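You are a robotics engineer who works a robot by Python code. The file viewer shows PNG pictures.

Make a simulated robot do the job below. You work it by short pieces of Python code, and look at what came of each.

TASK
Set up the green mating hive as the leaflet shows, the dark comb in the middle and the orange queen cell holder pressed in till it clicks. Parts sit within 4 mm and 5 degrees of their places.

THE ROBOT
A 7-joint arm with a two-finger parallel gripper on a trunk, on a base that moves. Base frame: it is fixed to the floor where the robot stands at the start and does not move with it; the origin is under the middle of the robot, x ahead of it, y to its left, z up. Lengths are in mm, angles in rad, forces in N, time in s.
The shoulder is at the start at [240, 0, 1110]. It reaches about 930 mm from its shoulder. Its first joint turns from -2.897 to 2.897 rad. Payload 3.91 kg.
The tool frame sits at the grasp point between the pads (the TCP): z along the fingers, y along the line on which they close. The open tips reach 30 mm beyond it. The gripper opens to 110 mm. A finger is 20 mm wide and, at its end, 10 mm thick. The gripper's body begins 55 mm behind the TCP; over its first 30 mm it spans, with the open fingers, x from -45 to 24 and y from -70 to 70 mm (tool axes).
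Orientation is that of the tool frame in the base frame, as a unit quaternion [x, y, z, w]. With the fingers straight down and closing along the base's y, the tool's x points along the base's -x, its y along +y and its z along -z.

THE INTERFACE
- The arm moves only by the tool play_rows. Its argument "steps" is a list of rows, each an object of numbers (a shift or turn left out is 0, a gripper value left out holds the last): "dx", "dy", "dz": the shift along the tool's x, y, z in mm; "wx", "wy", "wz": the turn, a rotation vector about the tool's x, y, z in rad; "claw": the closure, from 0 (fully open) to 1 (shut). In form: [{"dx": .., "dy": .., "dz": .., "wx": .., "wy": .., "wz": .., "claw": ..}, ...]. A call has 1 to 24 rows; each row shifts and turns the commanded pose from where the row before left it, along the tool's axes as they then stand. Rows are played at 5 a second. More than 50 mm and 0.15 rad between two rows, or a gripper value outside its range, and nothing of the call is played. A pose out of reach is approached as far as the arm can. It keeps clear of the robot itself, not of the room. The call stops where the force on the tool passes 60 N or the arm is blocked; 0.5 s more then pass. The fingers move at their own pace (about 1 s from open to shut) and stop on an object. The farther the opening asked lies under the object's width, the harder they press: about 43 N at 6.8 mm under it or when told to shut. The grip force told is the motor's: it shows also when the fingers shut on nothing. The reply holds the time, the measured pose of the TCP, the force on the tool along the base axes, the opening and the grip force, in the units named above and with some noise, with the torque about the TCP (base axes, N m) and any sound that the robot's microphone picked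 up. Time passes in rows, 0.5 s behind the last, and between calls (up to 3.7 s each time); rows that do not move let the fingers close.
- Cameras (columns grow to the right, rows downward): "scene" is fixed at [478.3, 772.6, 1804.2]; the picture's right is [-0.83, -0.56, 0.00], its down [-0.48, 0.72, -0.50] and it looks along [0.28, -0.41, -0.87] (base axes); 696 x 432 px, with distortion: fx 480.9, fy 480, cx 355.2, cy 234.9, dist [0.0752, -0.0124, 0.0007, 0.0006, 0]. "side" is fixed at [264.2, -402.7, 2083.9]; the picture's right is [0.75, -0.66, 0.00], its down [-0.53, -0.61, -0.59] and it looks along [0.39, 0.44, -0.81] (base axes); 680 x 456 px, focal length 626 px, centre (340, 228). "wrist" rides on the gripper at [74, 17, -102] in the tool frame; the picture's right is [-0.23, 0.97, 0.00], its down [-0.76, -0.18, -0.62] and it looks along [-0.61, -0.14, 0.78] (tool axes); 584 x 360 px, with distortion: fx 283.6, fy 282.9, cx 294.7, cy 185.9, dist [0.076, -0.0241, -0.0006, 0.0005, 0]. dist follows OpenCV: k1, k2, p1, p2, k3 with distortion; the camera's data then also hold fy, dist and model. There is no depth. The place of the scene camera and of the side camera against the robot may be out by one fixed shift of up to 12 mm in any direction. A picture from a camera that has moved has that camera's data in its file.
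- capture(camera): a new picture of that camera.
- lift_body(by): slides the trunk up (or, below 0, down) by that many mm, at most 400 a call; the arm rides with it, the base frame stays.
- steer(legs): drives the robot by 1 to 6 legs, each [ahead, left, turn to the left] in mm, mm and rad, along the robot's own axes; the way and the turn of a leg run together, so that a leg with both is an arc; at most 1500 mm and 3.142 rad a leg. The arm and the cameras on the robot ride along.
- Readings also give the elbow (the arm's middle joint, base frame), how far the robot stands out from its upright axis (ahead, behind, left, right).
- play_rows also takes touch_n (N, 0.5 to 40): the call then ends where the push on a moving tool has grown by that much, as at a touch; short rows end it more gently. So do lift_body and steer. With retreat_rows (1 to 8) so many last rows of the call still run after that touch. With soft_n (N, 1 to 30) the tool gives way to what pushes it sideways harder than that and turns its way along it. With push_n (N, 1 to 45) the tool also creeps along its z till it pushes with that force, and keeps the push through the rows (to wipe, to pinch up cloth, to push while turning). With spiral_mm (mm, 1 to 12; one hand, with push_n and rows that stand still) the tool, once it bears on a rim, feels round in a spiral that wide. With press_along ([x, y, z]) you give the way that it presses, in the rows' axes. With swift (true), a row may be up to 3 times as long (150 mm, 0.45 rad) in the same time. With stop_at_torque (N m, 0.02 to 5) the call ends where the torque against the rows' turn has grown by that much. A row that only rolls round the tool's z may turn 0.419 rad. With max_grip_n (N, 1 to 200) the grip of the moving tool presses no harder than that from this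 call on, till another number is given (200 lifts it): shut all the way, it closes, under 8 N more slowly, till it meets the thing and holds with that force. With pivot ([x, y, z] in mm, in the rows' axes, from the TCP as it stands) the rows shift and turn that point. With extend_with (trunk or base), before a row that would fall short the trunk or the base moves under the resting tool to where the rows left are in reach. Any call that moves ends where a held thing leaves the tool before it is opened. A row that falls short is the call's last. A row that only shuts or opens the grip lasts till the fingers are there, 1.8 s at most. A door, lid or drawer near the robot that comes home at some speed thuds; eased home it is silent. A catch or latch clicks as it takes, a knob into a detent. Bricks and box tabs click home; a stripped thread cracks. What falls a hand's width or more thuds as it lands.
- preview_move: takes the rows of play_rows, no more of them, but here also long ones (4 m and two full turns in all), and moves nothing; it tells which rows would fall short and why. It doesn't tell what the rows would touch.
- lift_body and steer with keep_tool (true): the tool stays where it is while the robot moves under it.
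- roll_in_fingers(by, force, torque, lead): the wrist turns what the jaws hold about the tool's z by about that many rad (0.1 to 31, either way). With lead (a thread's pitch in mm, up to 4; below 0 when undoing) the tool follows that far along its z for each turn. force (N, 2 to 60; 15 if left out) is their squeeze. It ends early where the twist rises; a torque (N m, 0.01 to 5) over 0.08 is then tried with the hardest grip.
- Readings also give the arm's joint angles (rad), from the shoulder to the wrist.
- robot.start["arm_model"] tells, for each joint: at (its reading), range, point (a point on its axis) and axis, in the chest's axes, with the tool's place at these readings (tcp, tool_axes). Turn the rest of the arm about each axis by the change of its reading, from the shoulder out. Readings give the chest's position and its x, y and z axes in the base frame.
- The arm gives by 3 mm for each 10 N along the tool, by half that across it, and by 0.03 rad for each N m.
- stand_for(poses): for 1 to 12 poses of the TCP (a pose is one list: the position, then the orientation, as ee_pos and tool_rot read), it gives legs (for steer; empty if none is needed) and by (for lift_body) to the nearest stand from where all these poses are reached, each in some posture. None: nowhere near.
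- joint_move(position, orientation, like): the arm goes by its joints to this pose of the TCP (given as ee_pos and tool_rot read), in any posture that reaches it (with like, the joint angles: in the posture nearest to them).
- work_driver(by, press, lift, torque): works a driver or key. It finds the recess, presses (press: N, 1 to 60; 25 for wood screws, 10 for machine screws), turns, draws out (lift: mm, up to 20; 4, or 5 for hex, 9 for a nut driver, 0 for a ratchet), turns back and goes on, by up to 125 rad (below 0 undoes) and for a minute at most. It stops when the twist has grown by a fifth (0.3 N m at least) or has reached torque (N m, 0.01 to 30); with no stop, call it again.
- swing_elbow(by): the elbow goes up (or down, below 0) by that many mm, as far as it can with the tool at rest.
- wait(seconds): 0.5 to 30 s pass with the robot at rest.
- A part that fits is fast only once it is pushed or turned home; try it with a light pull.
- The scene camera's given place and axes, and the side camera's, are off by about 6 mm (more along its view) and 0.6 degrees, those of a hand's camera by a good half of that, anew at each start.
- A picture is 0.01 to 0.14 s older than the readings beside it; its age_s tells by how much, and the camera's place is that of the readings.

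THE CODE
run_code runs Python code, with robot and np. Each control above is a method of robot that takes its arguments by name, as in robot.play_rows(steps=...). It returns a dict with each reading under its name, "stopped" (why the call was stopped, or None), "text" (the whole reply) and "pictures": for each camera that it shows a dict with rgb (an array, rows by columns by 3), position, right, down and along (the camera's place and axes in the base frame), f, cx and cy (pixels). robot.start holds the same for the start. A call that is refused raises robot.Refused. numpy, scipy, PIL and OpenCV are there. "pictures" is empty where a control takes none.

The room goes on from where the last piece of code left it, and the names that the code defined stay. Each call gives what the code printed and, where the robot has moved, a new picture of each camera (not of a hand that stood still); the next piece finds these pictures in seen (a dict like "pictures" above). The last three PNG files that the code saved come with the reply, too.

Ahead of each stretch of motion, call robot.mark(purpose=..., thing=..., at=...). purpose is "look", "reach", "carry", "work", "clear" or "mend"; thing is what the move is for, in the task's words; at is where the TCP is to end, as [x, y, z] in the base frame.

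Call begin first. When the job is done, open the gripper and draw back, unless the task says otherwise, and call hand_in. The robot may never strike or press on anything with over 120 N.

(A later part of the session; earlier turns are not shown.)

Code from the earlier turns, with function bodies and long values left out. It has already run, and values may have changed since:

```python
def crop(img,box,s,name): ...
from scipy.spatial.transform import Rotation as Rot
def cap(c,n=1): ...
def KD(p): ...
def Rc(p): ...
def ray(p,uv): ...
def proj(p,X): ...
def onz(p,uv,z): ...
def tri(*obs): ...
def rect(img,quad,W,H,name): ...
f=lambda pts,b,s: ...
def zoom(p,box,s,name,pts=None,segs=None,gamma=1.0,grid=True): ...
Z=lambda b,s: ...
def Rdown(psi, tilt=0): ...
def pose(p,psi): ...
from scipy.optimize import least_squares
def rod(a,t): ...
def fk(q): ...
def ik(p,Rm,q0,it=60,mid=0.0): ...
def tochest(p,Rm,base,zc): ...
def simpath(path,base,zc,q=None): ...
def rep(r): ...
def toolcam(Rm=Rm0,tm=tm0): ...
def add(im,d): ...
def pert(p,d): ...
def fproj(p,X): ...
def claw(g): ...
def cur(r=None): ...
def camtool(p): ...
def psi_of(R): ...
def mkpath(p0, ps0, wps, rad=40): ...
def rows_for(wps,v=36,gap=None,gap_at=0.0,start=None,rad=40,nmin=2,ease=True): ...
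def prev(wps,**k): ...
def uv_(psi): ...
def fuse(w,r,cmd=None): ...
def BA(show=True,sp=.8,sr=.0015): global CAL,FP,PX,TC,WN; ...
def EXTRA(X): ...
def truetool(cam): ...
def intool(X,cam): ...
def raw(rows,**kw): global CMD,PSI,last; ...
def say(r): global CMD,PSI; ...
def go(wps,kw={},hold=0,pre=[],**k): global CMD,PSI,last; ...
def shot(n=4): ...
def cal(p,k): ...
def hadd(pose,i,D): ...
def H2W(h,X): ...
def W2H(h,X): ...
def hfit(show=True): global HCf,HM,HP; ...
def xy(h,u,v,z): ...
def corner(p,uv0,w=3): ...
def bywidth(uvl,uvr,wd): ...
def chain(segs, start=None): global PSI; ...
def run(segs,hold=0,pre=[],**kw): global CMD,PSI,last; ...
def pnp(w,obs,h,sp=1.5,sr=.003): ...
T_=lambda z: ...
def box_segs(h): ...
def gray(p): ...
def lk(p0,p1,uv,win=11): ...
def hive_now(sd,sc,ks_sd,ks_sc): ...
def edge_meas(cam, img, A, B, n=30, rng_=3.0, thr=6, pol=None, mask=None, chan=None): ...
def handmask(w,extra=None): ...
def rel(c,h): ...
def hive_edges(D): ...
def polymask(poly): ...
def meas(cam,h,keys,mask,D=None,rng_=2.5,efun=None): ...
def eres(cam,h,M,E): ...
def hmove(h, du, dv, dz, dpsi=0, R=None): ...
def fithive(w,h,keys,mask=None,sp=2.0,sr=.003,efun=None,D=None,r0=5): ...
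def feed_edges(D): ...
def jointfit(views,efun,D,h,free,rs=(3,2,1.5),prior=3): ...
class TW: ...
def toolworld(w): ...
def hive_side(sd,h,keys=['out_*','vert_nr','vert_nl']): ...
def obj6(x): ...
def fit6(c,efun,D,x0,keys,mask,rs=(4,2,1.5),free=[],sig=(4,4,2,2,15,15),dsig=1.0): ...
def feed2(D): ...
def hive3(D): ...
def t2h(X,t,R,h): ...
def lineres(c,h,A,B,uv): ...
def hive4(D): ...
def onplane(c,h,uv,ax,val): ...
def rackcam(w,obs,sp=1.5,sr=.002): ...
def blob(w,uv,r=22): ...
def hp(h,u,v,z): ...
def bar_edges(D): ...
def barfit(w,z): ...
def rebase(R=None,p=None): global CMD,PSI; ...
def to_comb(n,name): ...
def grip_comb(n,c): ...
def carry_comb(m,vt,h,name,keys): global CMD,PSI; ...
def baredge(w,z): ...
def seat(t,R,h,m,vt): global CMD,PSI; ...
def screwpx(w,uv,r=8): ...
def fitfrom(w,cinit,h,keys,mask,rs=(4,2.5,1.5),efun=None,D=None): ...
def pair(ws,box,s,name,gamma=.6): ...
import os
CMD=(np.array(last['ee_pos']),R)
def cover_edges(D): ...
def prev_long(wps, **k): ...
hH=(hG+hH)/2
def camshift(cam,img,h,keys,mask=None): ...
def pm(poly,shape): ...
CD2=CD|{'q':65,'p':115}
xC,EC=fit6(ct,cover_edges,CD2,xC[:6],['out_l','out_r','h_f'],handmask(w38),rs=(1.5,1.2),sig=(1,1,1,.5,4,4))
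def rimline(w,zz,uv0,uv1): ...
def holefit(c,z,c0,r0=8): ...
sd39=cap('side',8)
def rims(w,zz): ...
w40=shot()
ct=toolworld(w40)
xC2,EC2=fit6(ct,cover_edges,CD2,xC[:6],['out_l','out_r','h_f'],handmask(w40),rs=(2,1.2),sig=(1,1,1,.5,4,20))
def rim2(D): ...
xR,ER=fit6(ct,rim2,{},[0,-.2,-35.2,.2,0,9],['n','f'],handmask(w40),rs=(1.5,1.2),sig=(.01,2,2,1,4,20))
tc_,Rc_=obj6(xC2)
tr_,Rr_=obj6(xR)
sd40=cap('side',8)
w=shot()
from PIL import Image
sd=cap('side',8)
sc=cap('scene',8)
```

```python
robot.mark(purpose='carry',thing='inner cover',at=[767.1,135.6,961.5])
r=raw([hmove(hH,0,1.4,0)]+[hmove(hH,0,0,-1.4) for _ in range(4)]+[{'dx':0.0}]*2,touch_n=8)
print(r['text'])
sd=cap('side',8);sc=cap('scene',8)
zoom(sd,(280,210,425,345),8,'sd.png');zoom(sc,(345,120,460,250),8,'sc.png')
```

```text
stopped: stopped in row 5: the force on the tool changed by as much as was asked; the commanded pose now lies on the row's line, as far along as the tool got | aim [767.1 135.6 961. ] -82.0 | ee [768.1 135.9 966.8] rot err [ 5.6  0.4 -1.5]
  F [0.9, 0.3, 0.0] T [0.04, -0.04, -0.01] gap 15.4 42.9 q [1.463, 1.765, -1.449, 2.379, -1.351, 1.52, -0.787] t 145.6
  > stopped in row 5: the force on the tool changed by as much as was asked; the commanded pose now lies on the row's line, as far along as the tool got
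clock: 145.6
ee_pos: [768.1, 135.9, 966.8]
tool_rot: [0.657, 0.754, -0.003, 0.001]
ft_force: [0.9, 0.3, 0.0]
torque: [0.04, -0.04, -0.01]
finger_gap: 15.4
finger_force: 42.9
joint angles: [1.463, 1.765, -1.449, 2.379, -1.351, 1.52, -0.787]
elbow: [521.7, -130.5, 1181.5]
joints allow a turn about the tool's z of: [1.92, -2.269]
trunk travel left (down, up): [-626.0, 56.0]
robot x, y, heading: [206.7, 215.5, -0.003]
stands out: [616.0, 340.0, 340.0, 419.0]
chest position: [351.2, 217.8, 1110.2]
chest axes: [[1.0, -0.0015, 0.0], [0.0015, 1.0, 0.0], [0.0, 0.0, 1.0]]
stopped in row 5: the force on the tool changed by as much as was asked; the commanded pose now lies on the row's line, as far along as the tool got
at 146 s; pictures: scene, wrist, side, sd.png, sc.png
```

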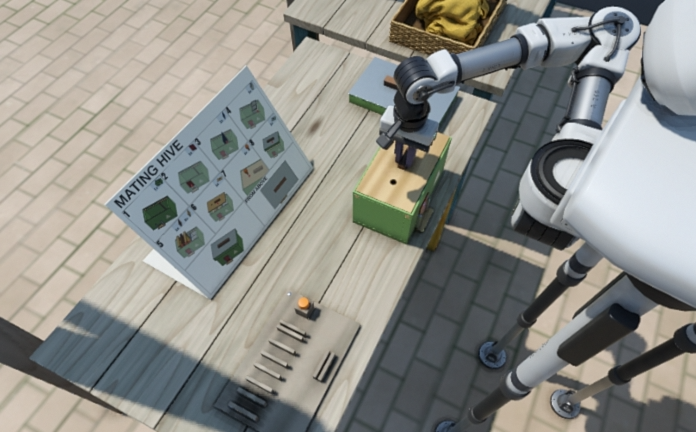

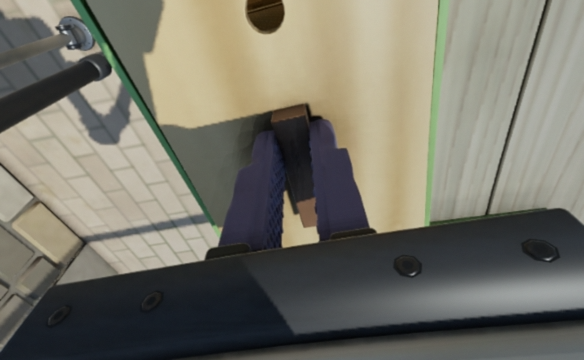

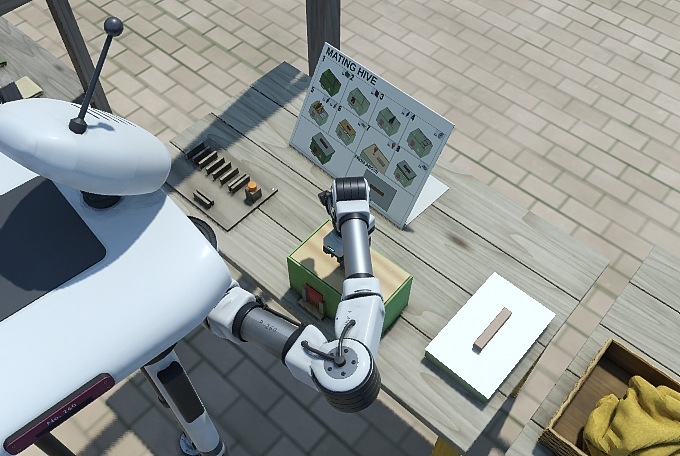

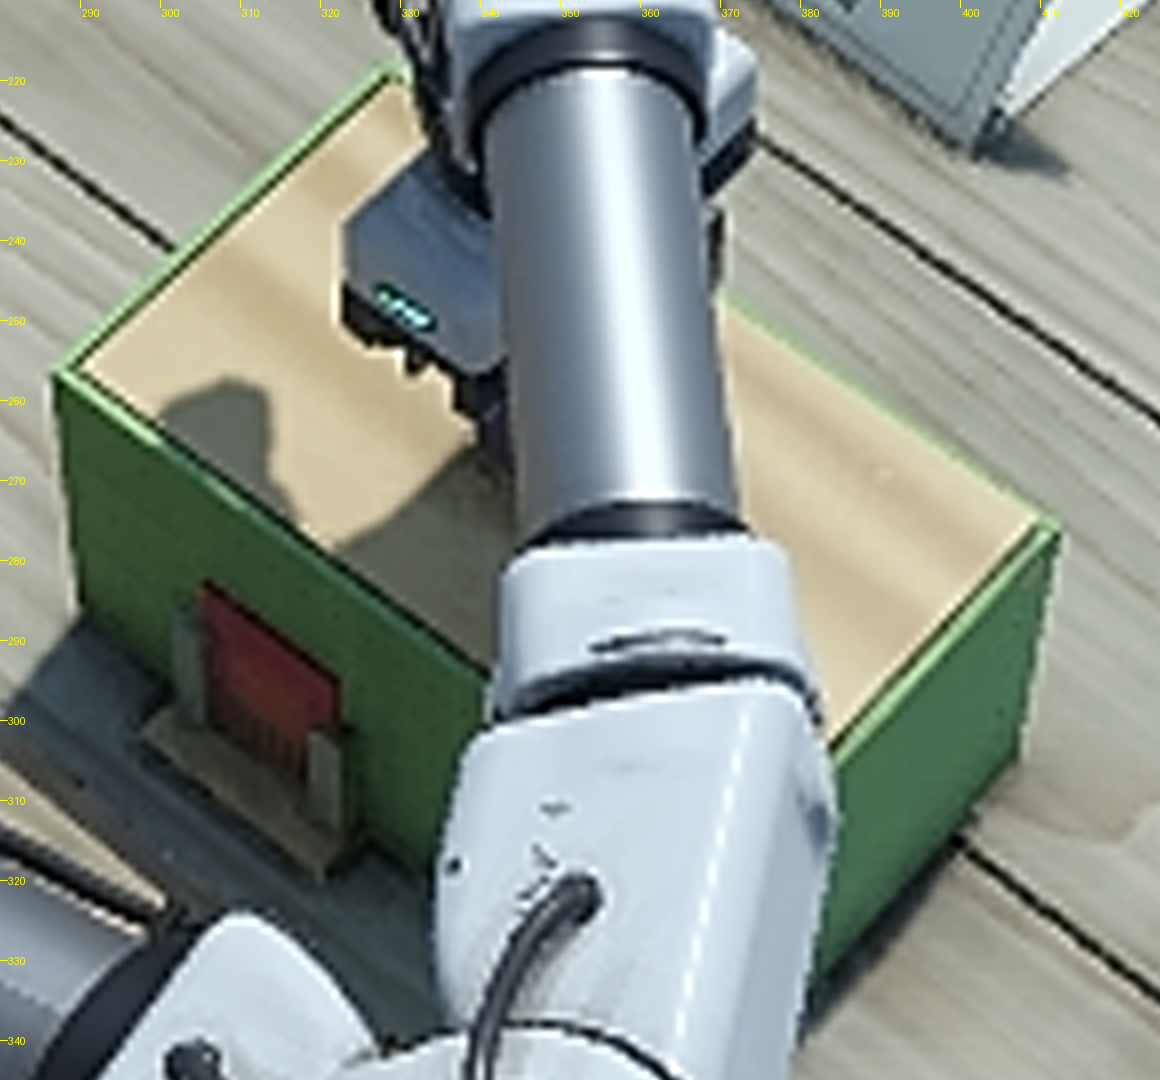

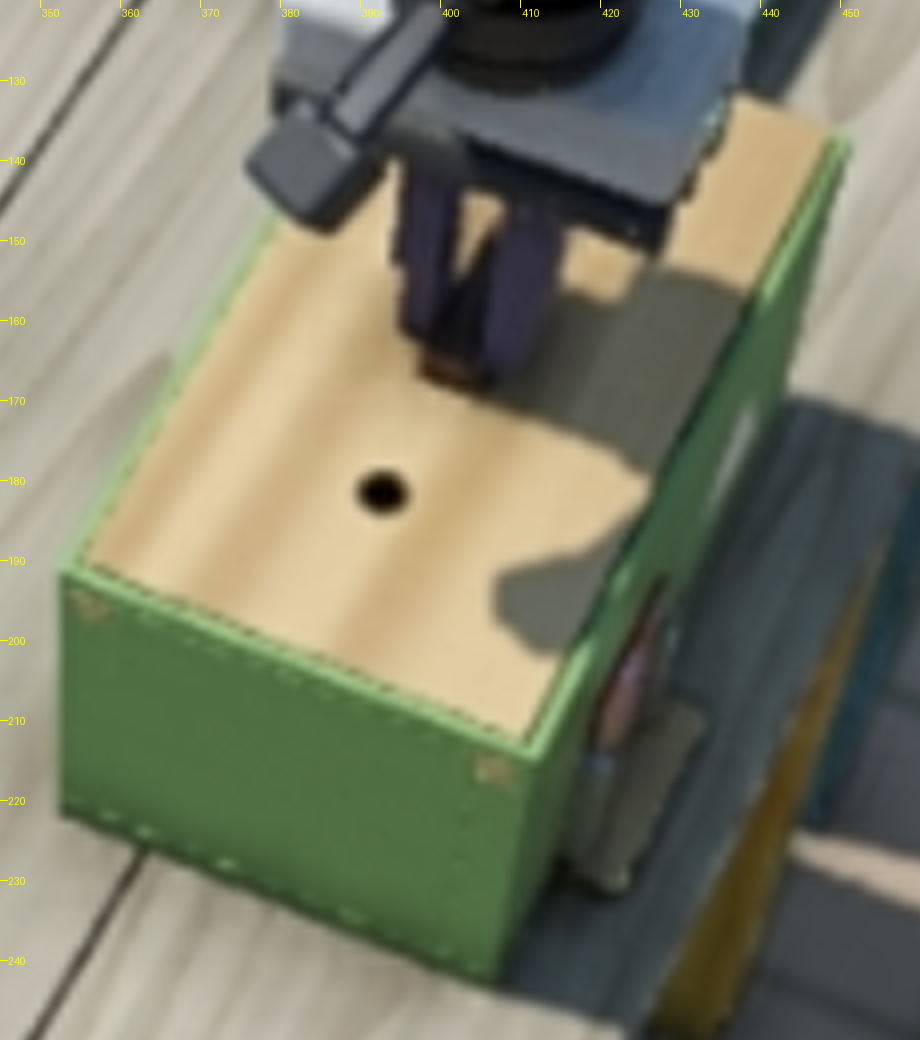

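```python
w0=w;w=shot()
rims(w0,-35.3);rims(w,-35.3)
pair([w0,w],(380,0,480,240),4,'a.png',gamma=.8)
pair([w0,w],(60,0,240,250),3.5,'b.png',gamma=.5)
```

```text
1 [69.7, 69.6, 69.7, 69.7, 69.6, 69.6, 69.6, 69.6, 69.5, 69.6, 69.5, 69.5, 69.6, 69.6, 69.6, 69.6] at0 69.61 slope -0.09
-1 [-70.4, -70.4, -70.3, -70.3, -70.2, -70.2, -70.2, -70.1, -70.1, -70.0, -70.0, -69.9, -69.9, -69.8, -69.8, -69.6] at0 -70.08 slope 0.51
width 139.6914839680731 mid -0.2391711009177655
1 [69.8, 69.9, 69.9, 69.8, 69.8, 69.8, 69.7, 69.8, 69.8, 69.8, 69.8, 69.8, 69.8, 69.9, 69.9, 69.9] at0 69.82 slope 0.05
-1 [-70.4, -70.4, -70.4, -70.3, -70.3, -70.3, -70.2, -70.2, -70.2, -70.1, -70.1, -70.0, -70.0, -70.0, -69.9, -69.9] at0 -70.19 slope 0.39
width 140.00595004948775 mid -0.1865163952724842
at 146 s; pictures: a.png, t.png, b.png
```

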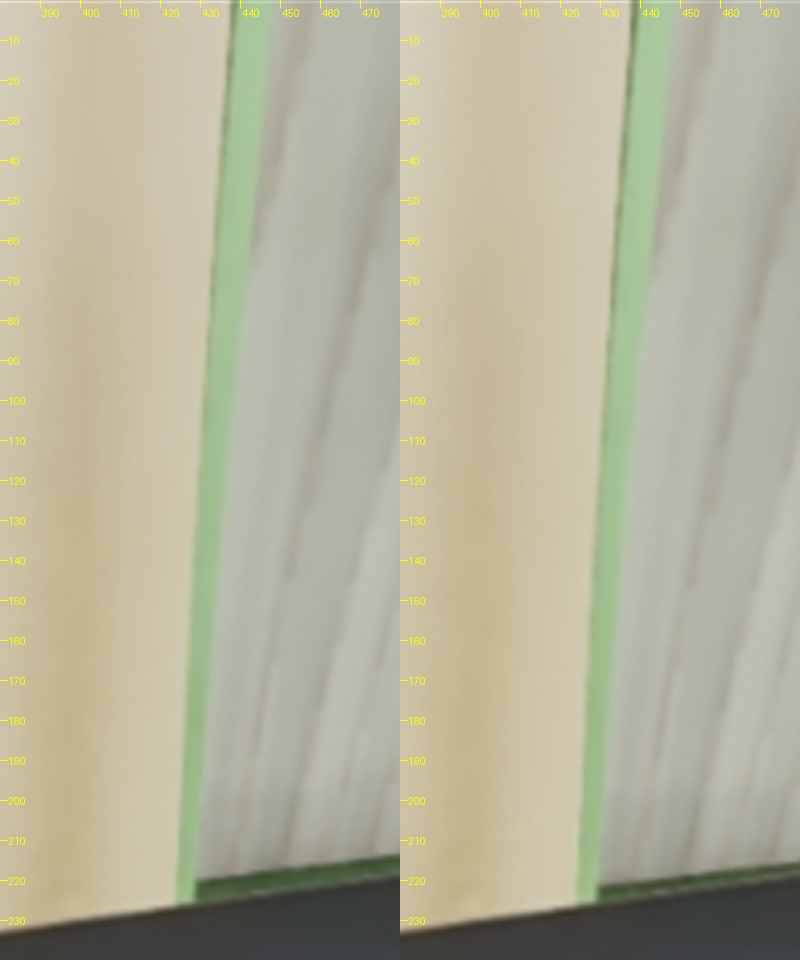

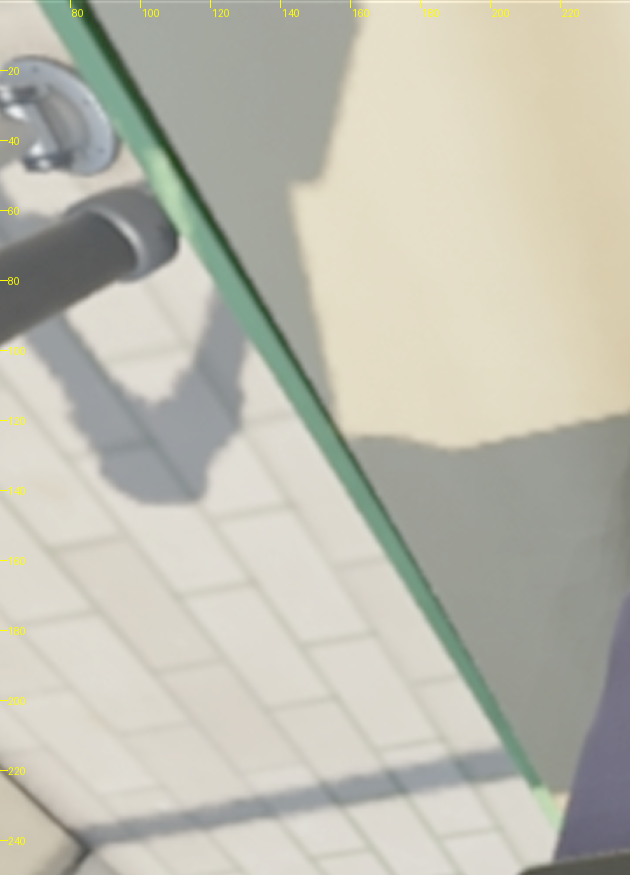

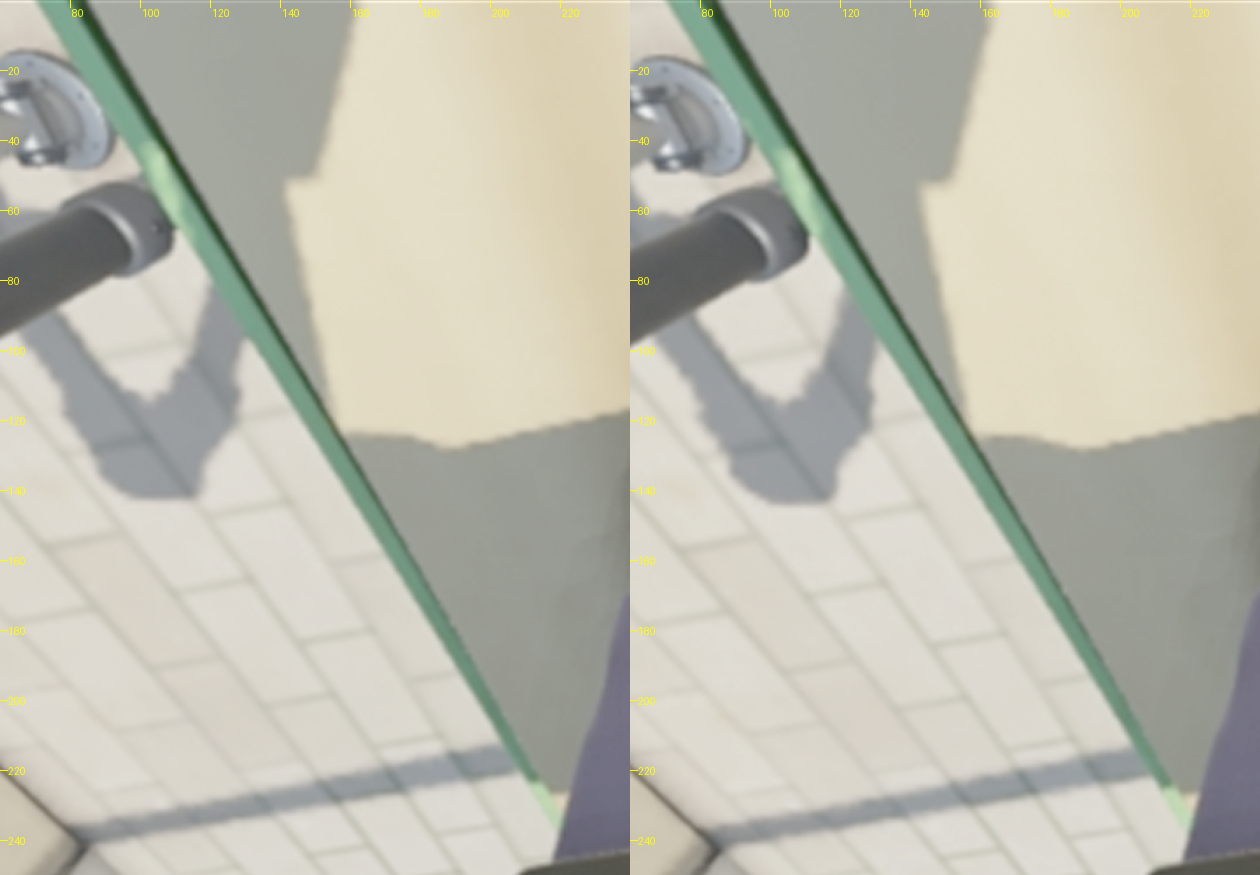

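```python
rebase()
def hrow(h,d,rv):
    R=CMD[1];Rh=Rot.from_euler('z',h[3],degrees=True)
    a=R.inv().apply(Rh.apply(d));b=R.inv().apply(Rh.apply(rv))
    return dict(zip(('dx','dy','dz','wx','wy','wz'),map(float,np.r_[a,b].round(5))))
robot.mark(purpose='work',thing='inner cover',at=[768,135,962.5])
rows=[hrow(hH,[0,.2,-.8],[.006,0,0])]+[hrow(hH,[0,-.24,-.85],[.006,0,0])]*4+[{'dx':0.0}]*3
r=raw(rows)
print(r['text'])
w0=w;w=shot();rims(w,-33)
sd=cap('side',8);sc=cap('scene',8)
zoom(sd,(280,210,425,345),8,'sd.png');zoom(sc,(345,120,460,250),8,'sc.png')
```

```text
stopped: None | aim [768.5 136.  963.1] -82.1 | ee [768.1 134.5 962.6] rot err [ 1.6 -2.1  0.8]
  F [-0.2, 0.6, 1.6] T [-0.26, -0.15, 0.0] gap 15.4 43.0 q [1.477, 1.744, -1.454, 2.374, -1.346, 1.51, -0.808] t 147.3
  > mean force: [-0.41, 0.8, 1.53]
clock: 147.3
ee_pos: [768.1, 134.5, 962.6]
tool_rot: [0.656, 0.754, 0.008, -0.01]
ft_force: [-0.2, 0.6, 1.6]
mean force: [-0.41, 0.8, 1.53]
torque: [-0.26, -0.15, 0.0]
finger_gap: 15.4
finger_force: 43.0
joint angles: [1.477, 1.744, -1.454, 2.374, -1.346, 1.51, -0.808]
elbow: [518.8, -131.2, 1176.1]
joints allow a turn about the tool's z of: [2.094, -2.094]
trunk travel left (down, up): [-626.0, 56.0]
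robot x, y, heading: [206.7, 215.5, -0.003]
stands out: [616.0, 340.0, 340.0, 421.0]
chest position: [351.1, 217.8, 1110.3]
chest axes: [[1.0, -0.0015, 0.0001], [0.0015, 1.0, -0.0001], [-0.0001, 0.0001, 1.0]]
1 [69.5, 69.7, 69.7, 69.8, 69.8, 69.9, 70.1, 70.1, 70.1, 70.2, 70.4, 70.3, 70.4, 70.6, 70.6, 70.7] at0 70.06 slope 0.77
-1 [-70.4, -70.4, -70.5, -70.6, -70.7, -70.7, -70.8, -70.9, -71.0, -71.1, -71.2, -71.3, -71.3, -71.4, -71.6, -71.6] at0 -70.93 slope -0.93
width 140.9868505118281 mid -0.43507535384909346
at 147 s; pictures: scene, wrist, side, sd.png, sc.png
```

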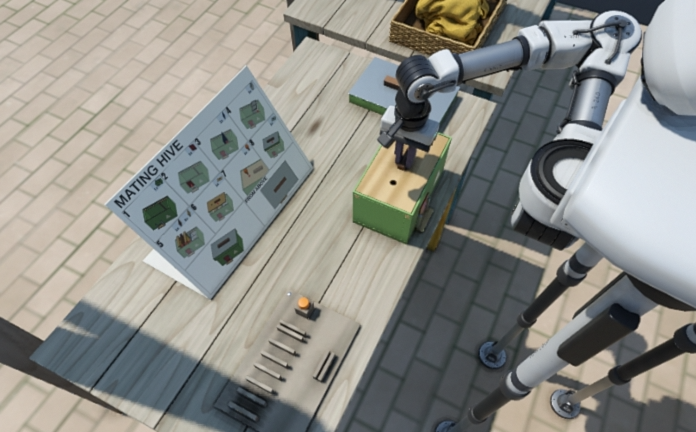

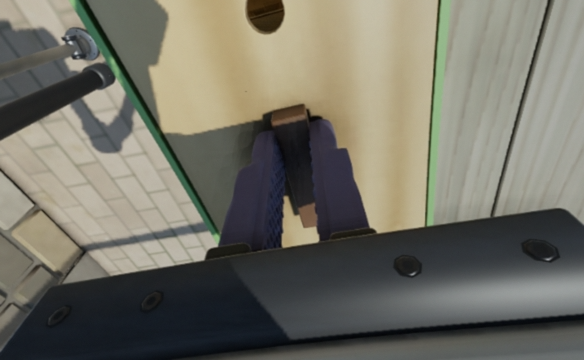

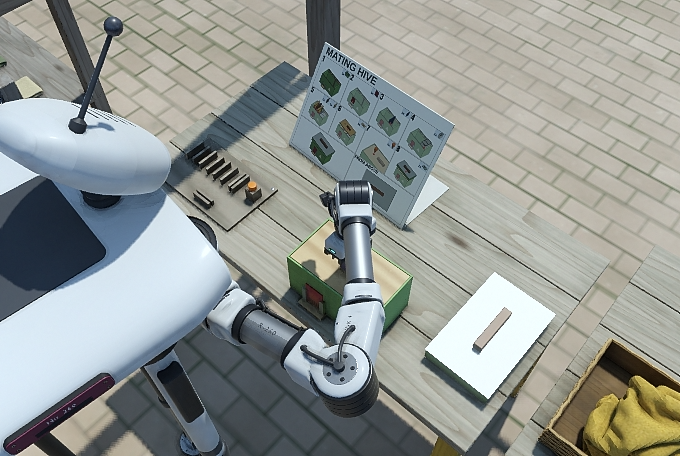

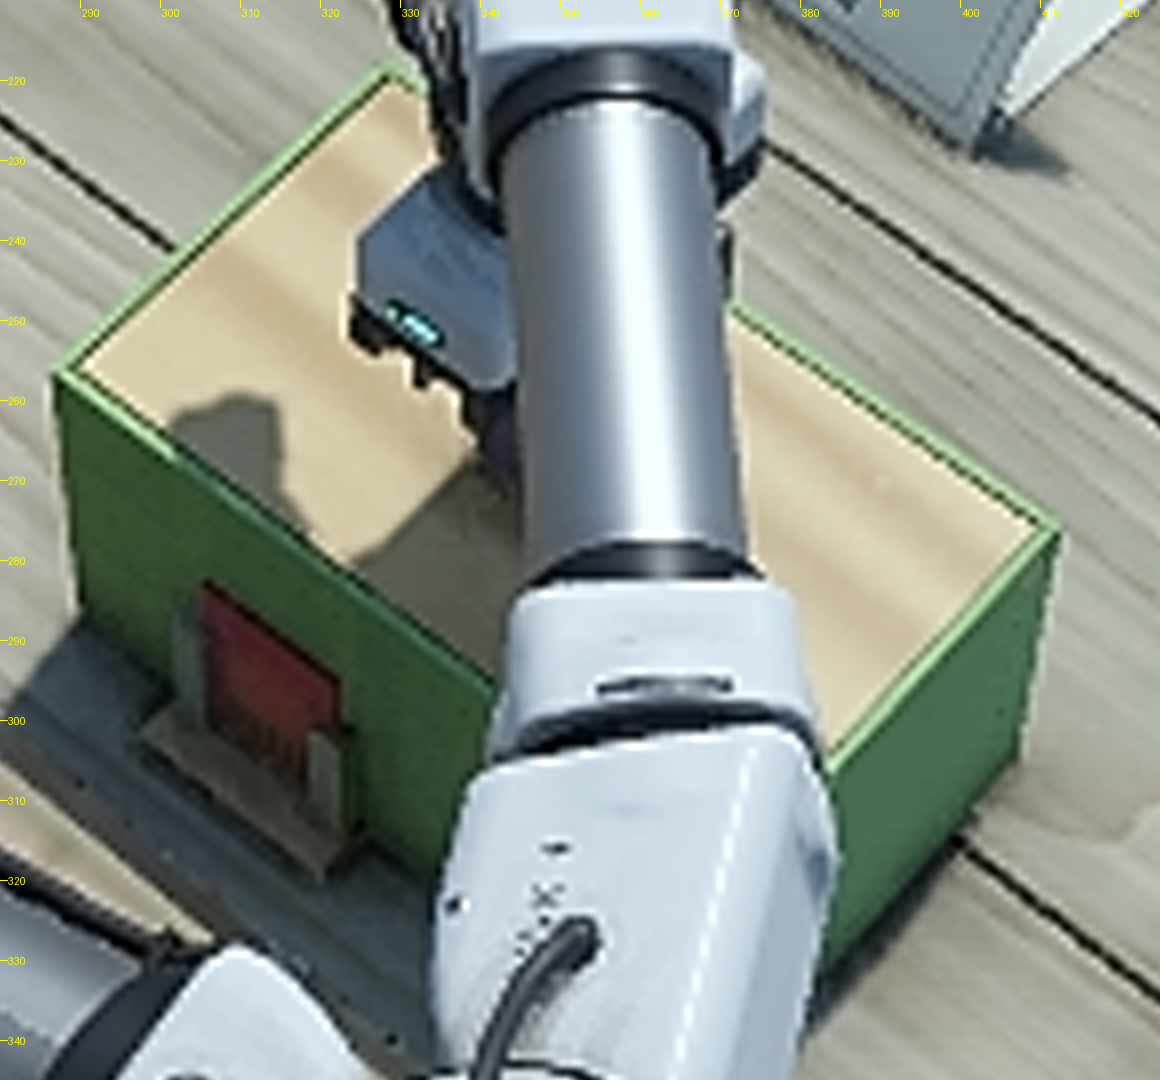

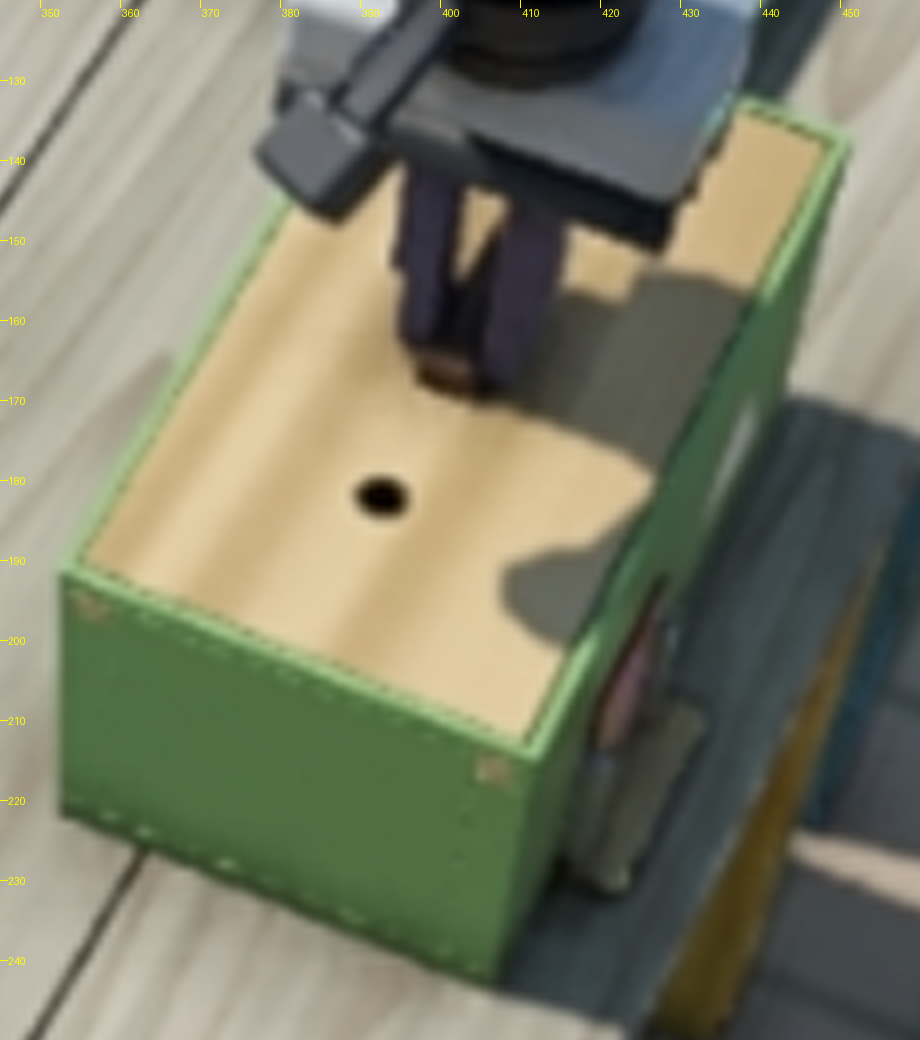

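```python
zoom(sd,(225,165,285,215),16,'sd.png');zoom(sc,(280,280,330,330),16,'sc.png')
zoom(sd,(350,135,400,180),18,'lf.png')
print(PX['orange'],PX['screw'])
```

```text
[776.4 511.5 858.1] [828.6 500.  811.4]
at 147 s; pictures: sd.png, sc.png, lf.png
```

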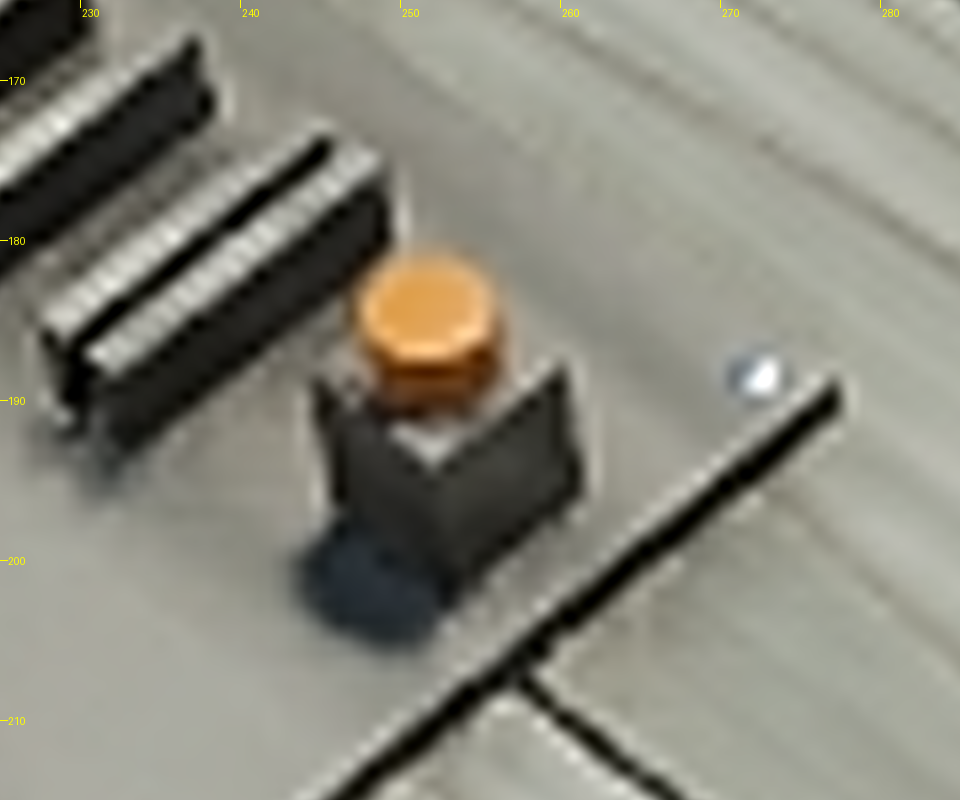

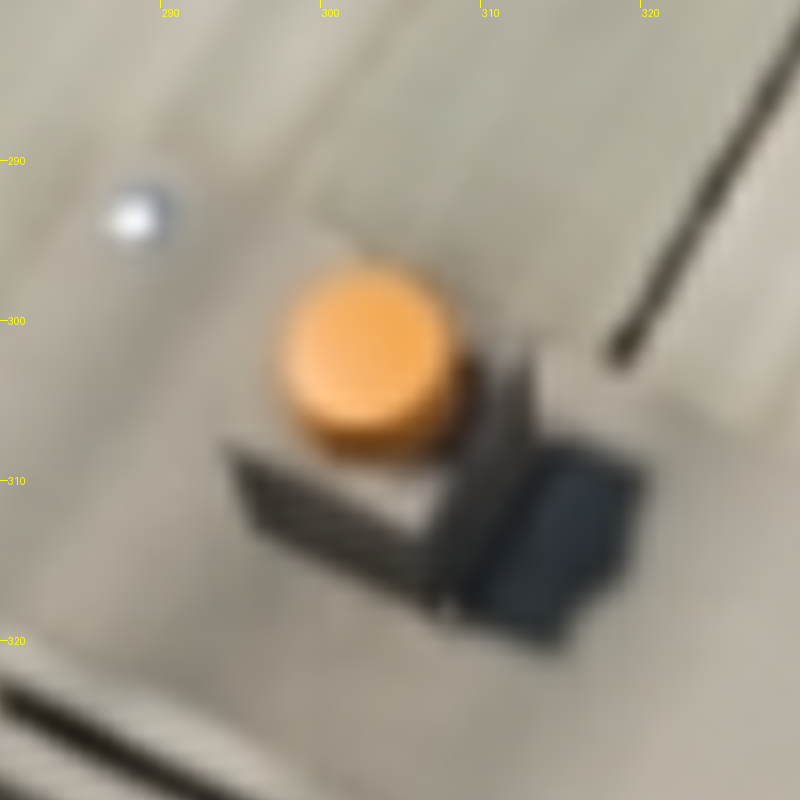

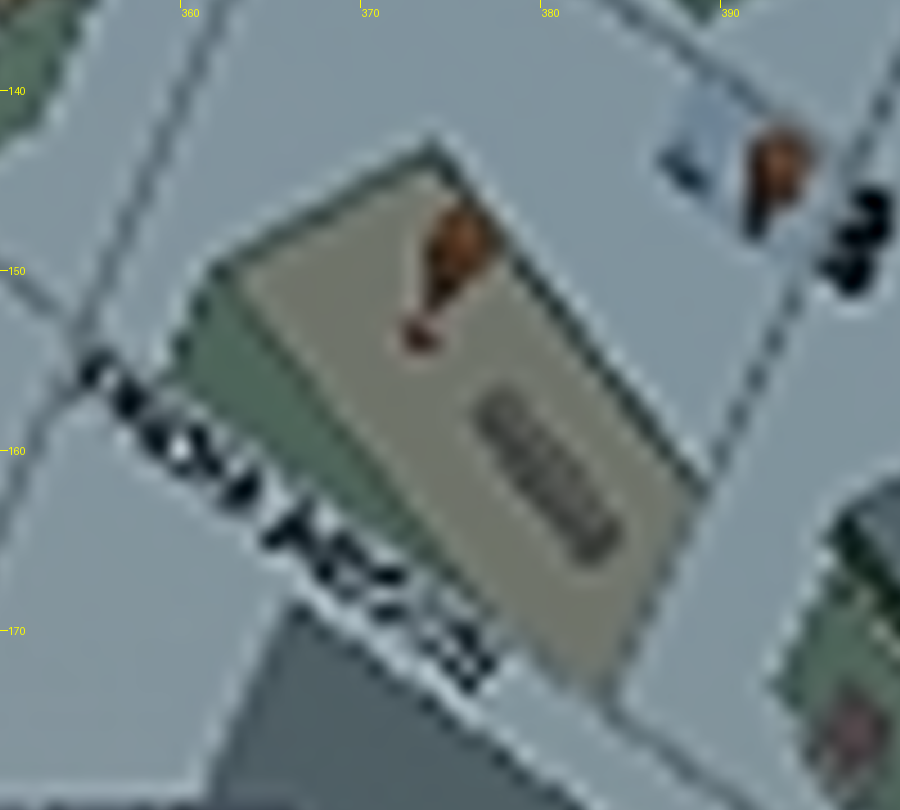

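```python
wps=[((768,135,1002),-82,22),((775,440,1002),-82,70),((776.4,511.5,925),-82)]
ok=prev_long(wps,v=40)
if ok:
    robot.mark(purpose='clear',thing='inner cover',at=[768,135,1002])
    r=raw([{'claw':claw(40)}])
    robot.mark(purpose='reach',thing='orange queen cell holder',at=[776.4,511.5,925])
    r=go(wps,v=40,hold=1)
    w=shot();zoom(w,(0,0,584,360),2,'w.png')
    sd=cap('side',8);sc=cap('scene',8)
    zoom(sd,(280,210,425,345),8,'sd.png');zoom(sc,(345,110,460,250),8,'sc.png')
```

```text
13 every row is in reach
stopped: None | aim [768.5 136.  963.1] -82.1 | ee [768.3 134.8 962.6] rot err [ 4.4 -1.9  0.8]
  F [-0.6, 0.2, 0.2] T [0.0, 0.02, 0.0] gap 40.1 0.1 q [1.477, 1.742, -1.456, 2.374, -1.349, 1.508, -0.808] t 148.1
  > mean force: [0.0, 0.07, 1.17]
14 rows stopped: None | aim [776.4 511.5 925. ] -82.0 | ee [775.4 511.6 926.2] rot err [ 3.9  4.5 -2.4]
  F [-0.1, 0.3, -0.1] T [0.03, -0.01, 0.02] gap 40.1 0.2 q [0.274, 1.827, -1.682, 2.035, -1.382, 1.354, 0.017] t 151.1
at 151 s; pictures: scene, wrist, side, w.png, sd.png, sc.png
```

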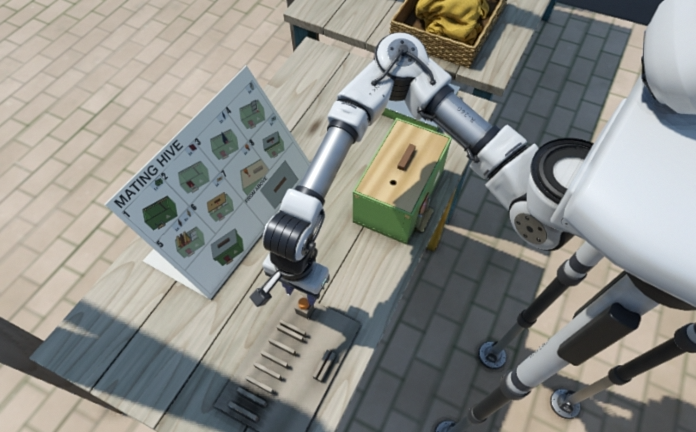

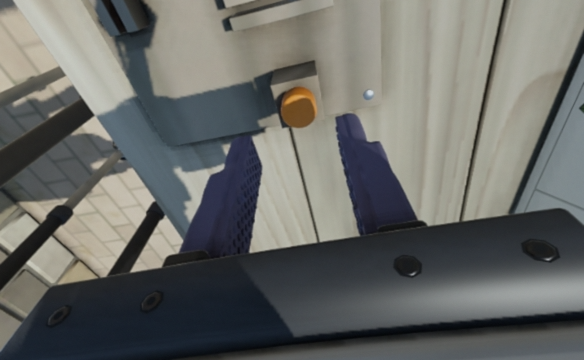

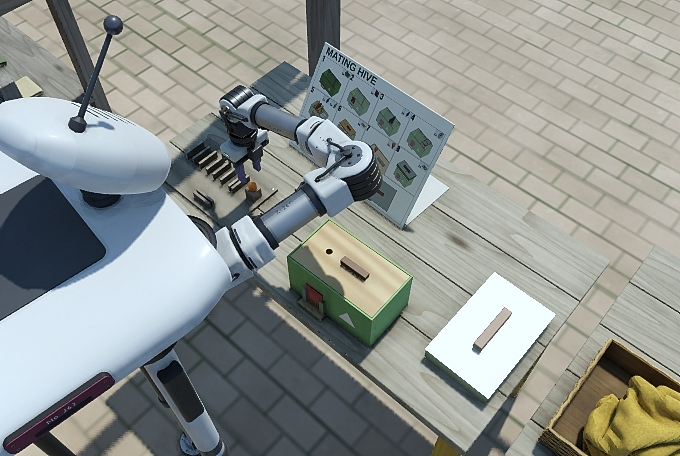

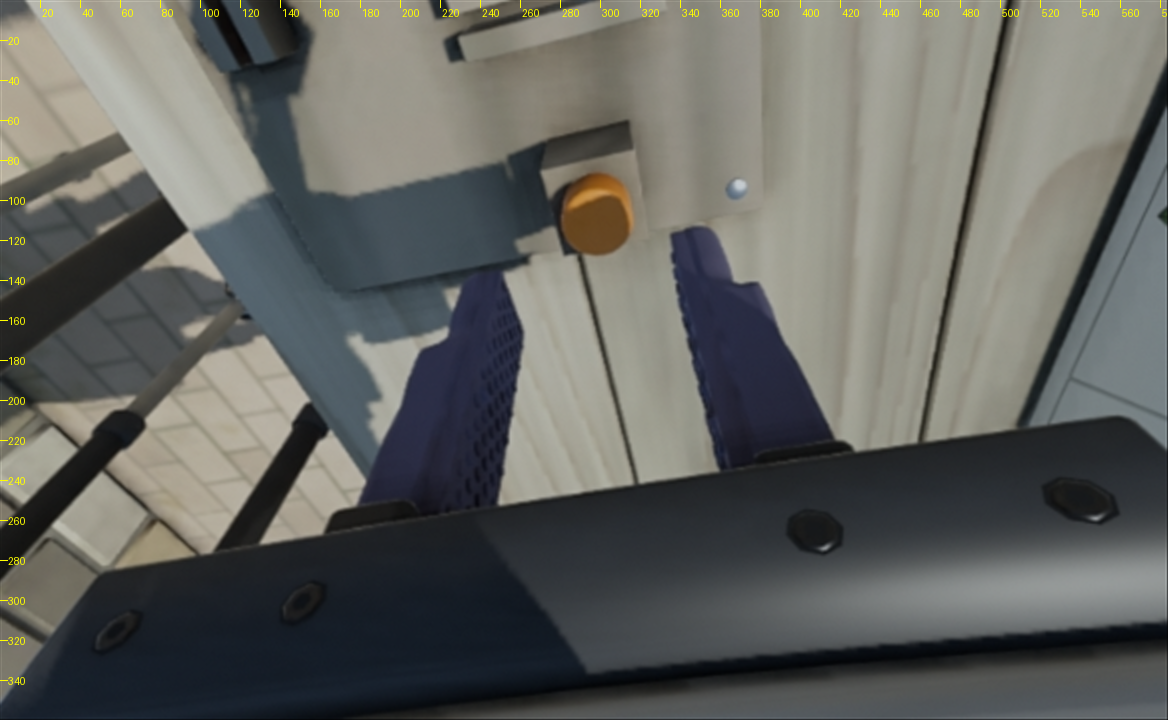

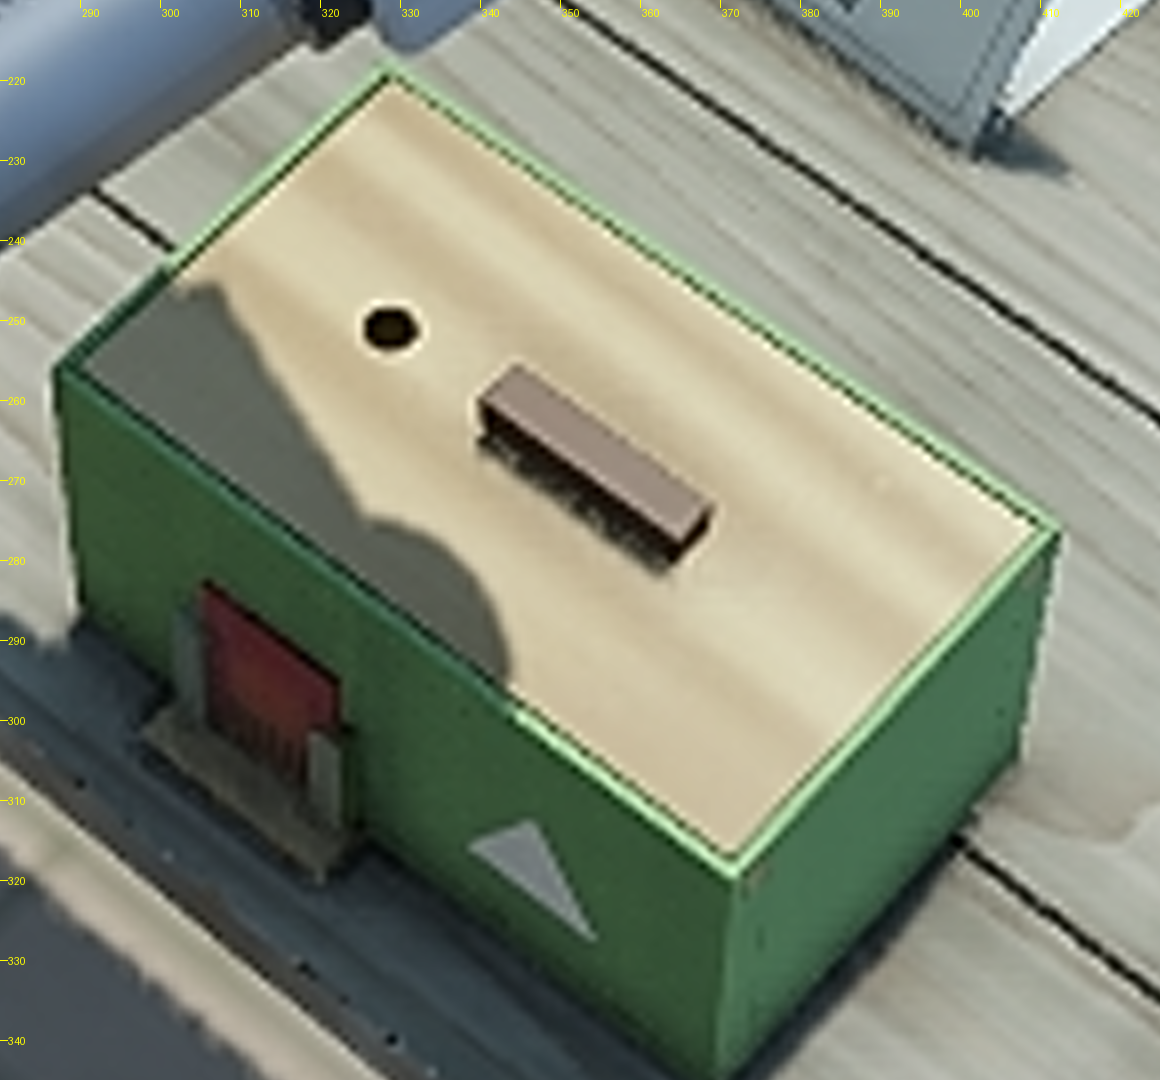

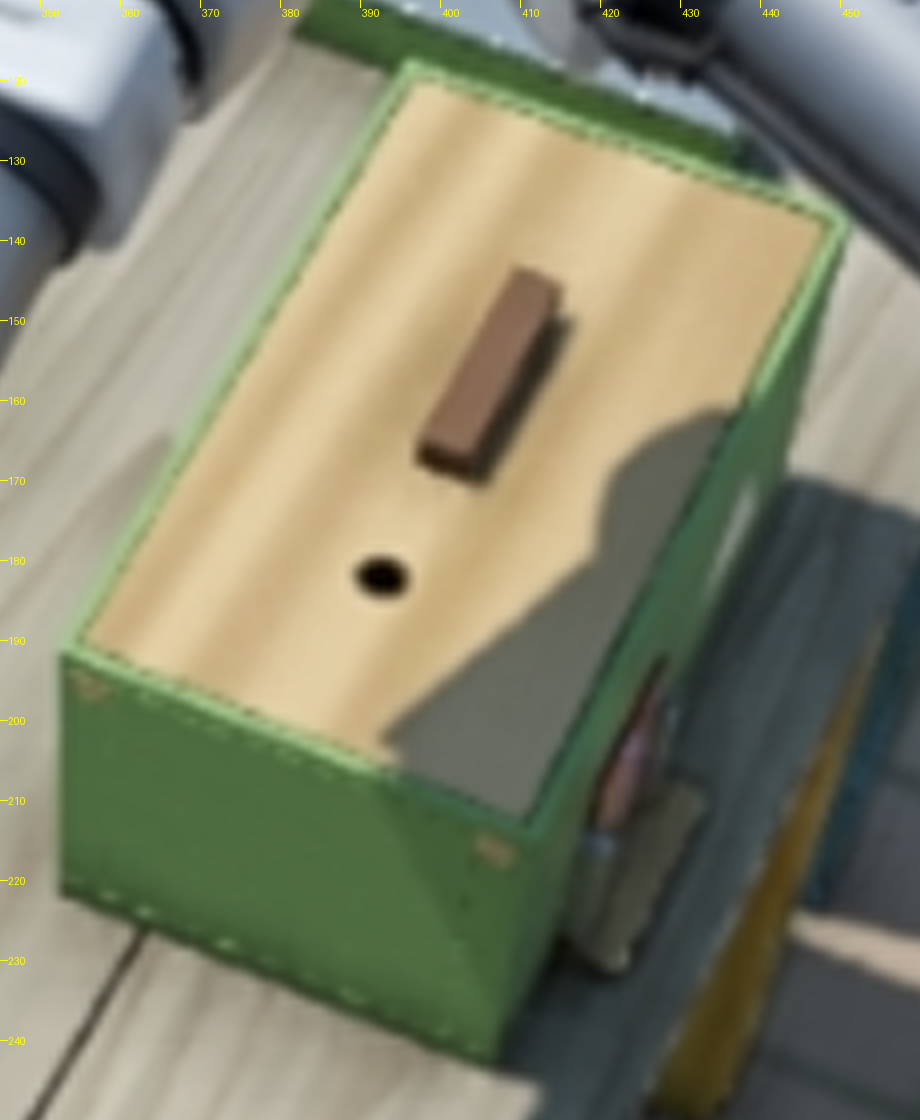

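```python
wA=w
zoom(w,(255,50,345,140),11,'w.png',gamma=.7)
cw=cal(w,'w')
print(fproj(cw,np.array([PX['orange'],PX['screw']])))
print(truetool(cw)[0])
```

```text
[[297.9 111.6]
 [368.1  94. ]]
[775.4 512.2 926.6]
at 151 s; pictures: w.png
```

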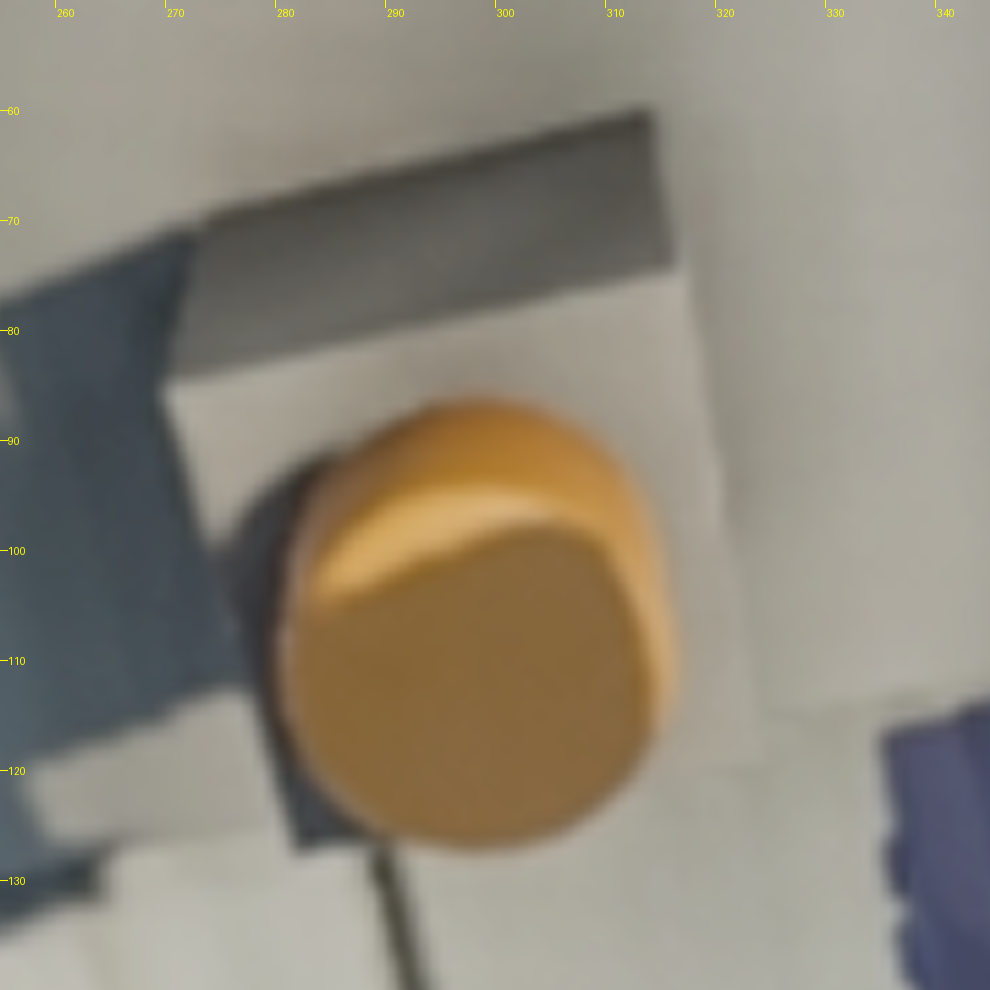

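```python
c=cw
for zb in (809,811):
    b=[onz(c,u,zb) for u in((273,70),(314.3,59.5))]
    for bb,u in zip(b,((269.8,85.2),(316.8,74.5))):
        s=least_squares(lambda z:fproj(c,np.array([[bb[0],bb[1],z[0]]]))[0]-u,[840.]);print(zb,bb,s.x,s.fun)
for z in(838,842):
    T=np.array([onz(c,u,z) for u in((269.8,85.2),(316.8,74.5),(324.3,119.5),(281.7,127.7))]);print(z,T.round(1).tolist(),T.mean(0))
for z in(854,858,861):
    T=np.array([onz(c,u,z) for u in((280.3,111),(316.5,110),(298.5,94),(298.5,127.5))]);print(z,T.round(1).tolist(),T.mean(0),np.linalg.norm(T[0]-T[1]),np.linalg.norm(T[2]-T[3]))
    for zb in(838,842,845):print('   bottom',zb,onz(c,(299,85.7),zb))
```

```text
809 [759.6 523.2 809. ] [840.9] [0.2 0. ]
809 [789.6 527.4 809. ] [842.4] [ 0.2 -0. ]
811 [759.8 523.7 811. ] [842.6] [0.2 0. ]
811 [789.5 528.  811. ] [844.1] [ 0.2 -0. ]
838 [[759.1, 522.2, 838.0], [789.7, 526.1, 838.0], [793.6, 495.3, 838.0], [763.1, 491.8, 838.0]] [776.4 508.9 838. ]
842 [[759.6, 523.6, 842.0], [789.5, 527.3, 842.0], [793.4, 497.2, 842.0], [763.5, 493.8, 842.0]] [776.5 510.5 842. ]
854 [[765.2, 511.1, 854.0], [787.9, 509.7, 854.0], [777.5, 520.8, 854.0], [775.7, 498.8, 854.0]] [776.6 510.1 854. ] 22.72420449505346 22.005212192933666
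   bottom 838 [777.9 520.2 838. ]
   bottom 842 [778.  521.6 842. ]
   bottom 845 [778.  522.6 845. ]
858 [[765.6, 512.8, 858.0], [787.7, 511.4, 858.0], [777.6, 522.2, 858.0], [775.8, 500.8, 858.0]] [776.7 511.8 858. ] 22.190125118582 21.488031052019306
   bottom 838 [777.9 520.2 838. ]
   bottom 842 [778.  521.6 842. ]
   bottom 845 [778.  522.6 845. ]
861 [[765.9, 514.1, 861.0], [787.6, 512.7, 861.0], [777.7, 523.3, 861.0], [775.9, 502.3, 861.0]] [776.8 513.1 861. ] 21.789565586228402 21.100145196333518
   bottom 838 [777.9 520.2 838. ]
   bottom 842 [778.  521.6 842. ]
   bottom 845 [778.  522.6 845. ]
at 151 s; pictures: none, as the robot has not moved
```

```python
robot.mark(purpose='reach',thing='orange queen cell holder',at=[777,510.7,875])
r=go([((777.2,510.6,874.4),-82)],v=20,gap=32,hold=1)
w=shot();wB=w;cw=cal(w,'w');print(truetool(cw)[0])
zoom(w,(230,70,370,200),7,'w.png',gamma=.7)
```

```text
5 rows stopped: None | aim [777.2 510.6 874.4] -82.0 | ee [775.1 511.2 875.9] rot err [ 3.9  4.5 -2.4]
  F [0.3, -0.1, -1.5] T [0.03, 0.0, 0.0] gap 32.3 0.1 q [0.253, 1.766, -1.78, 2.032, -1.48, 1.293, 0.037] t 152.4
[776.1 511.9 876.3]
at 152 s; pictures: scene, wrist, side, w.png
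```

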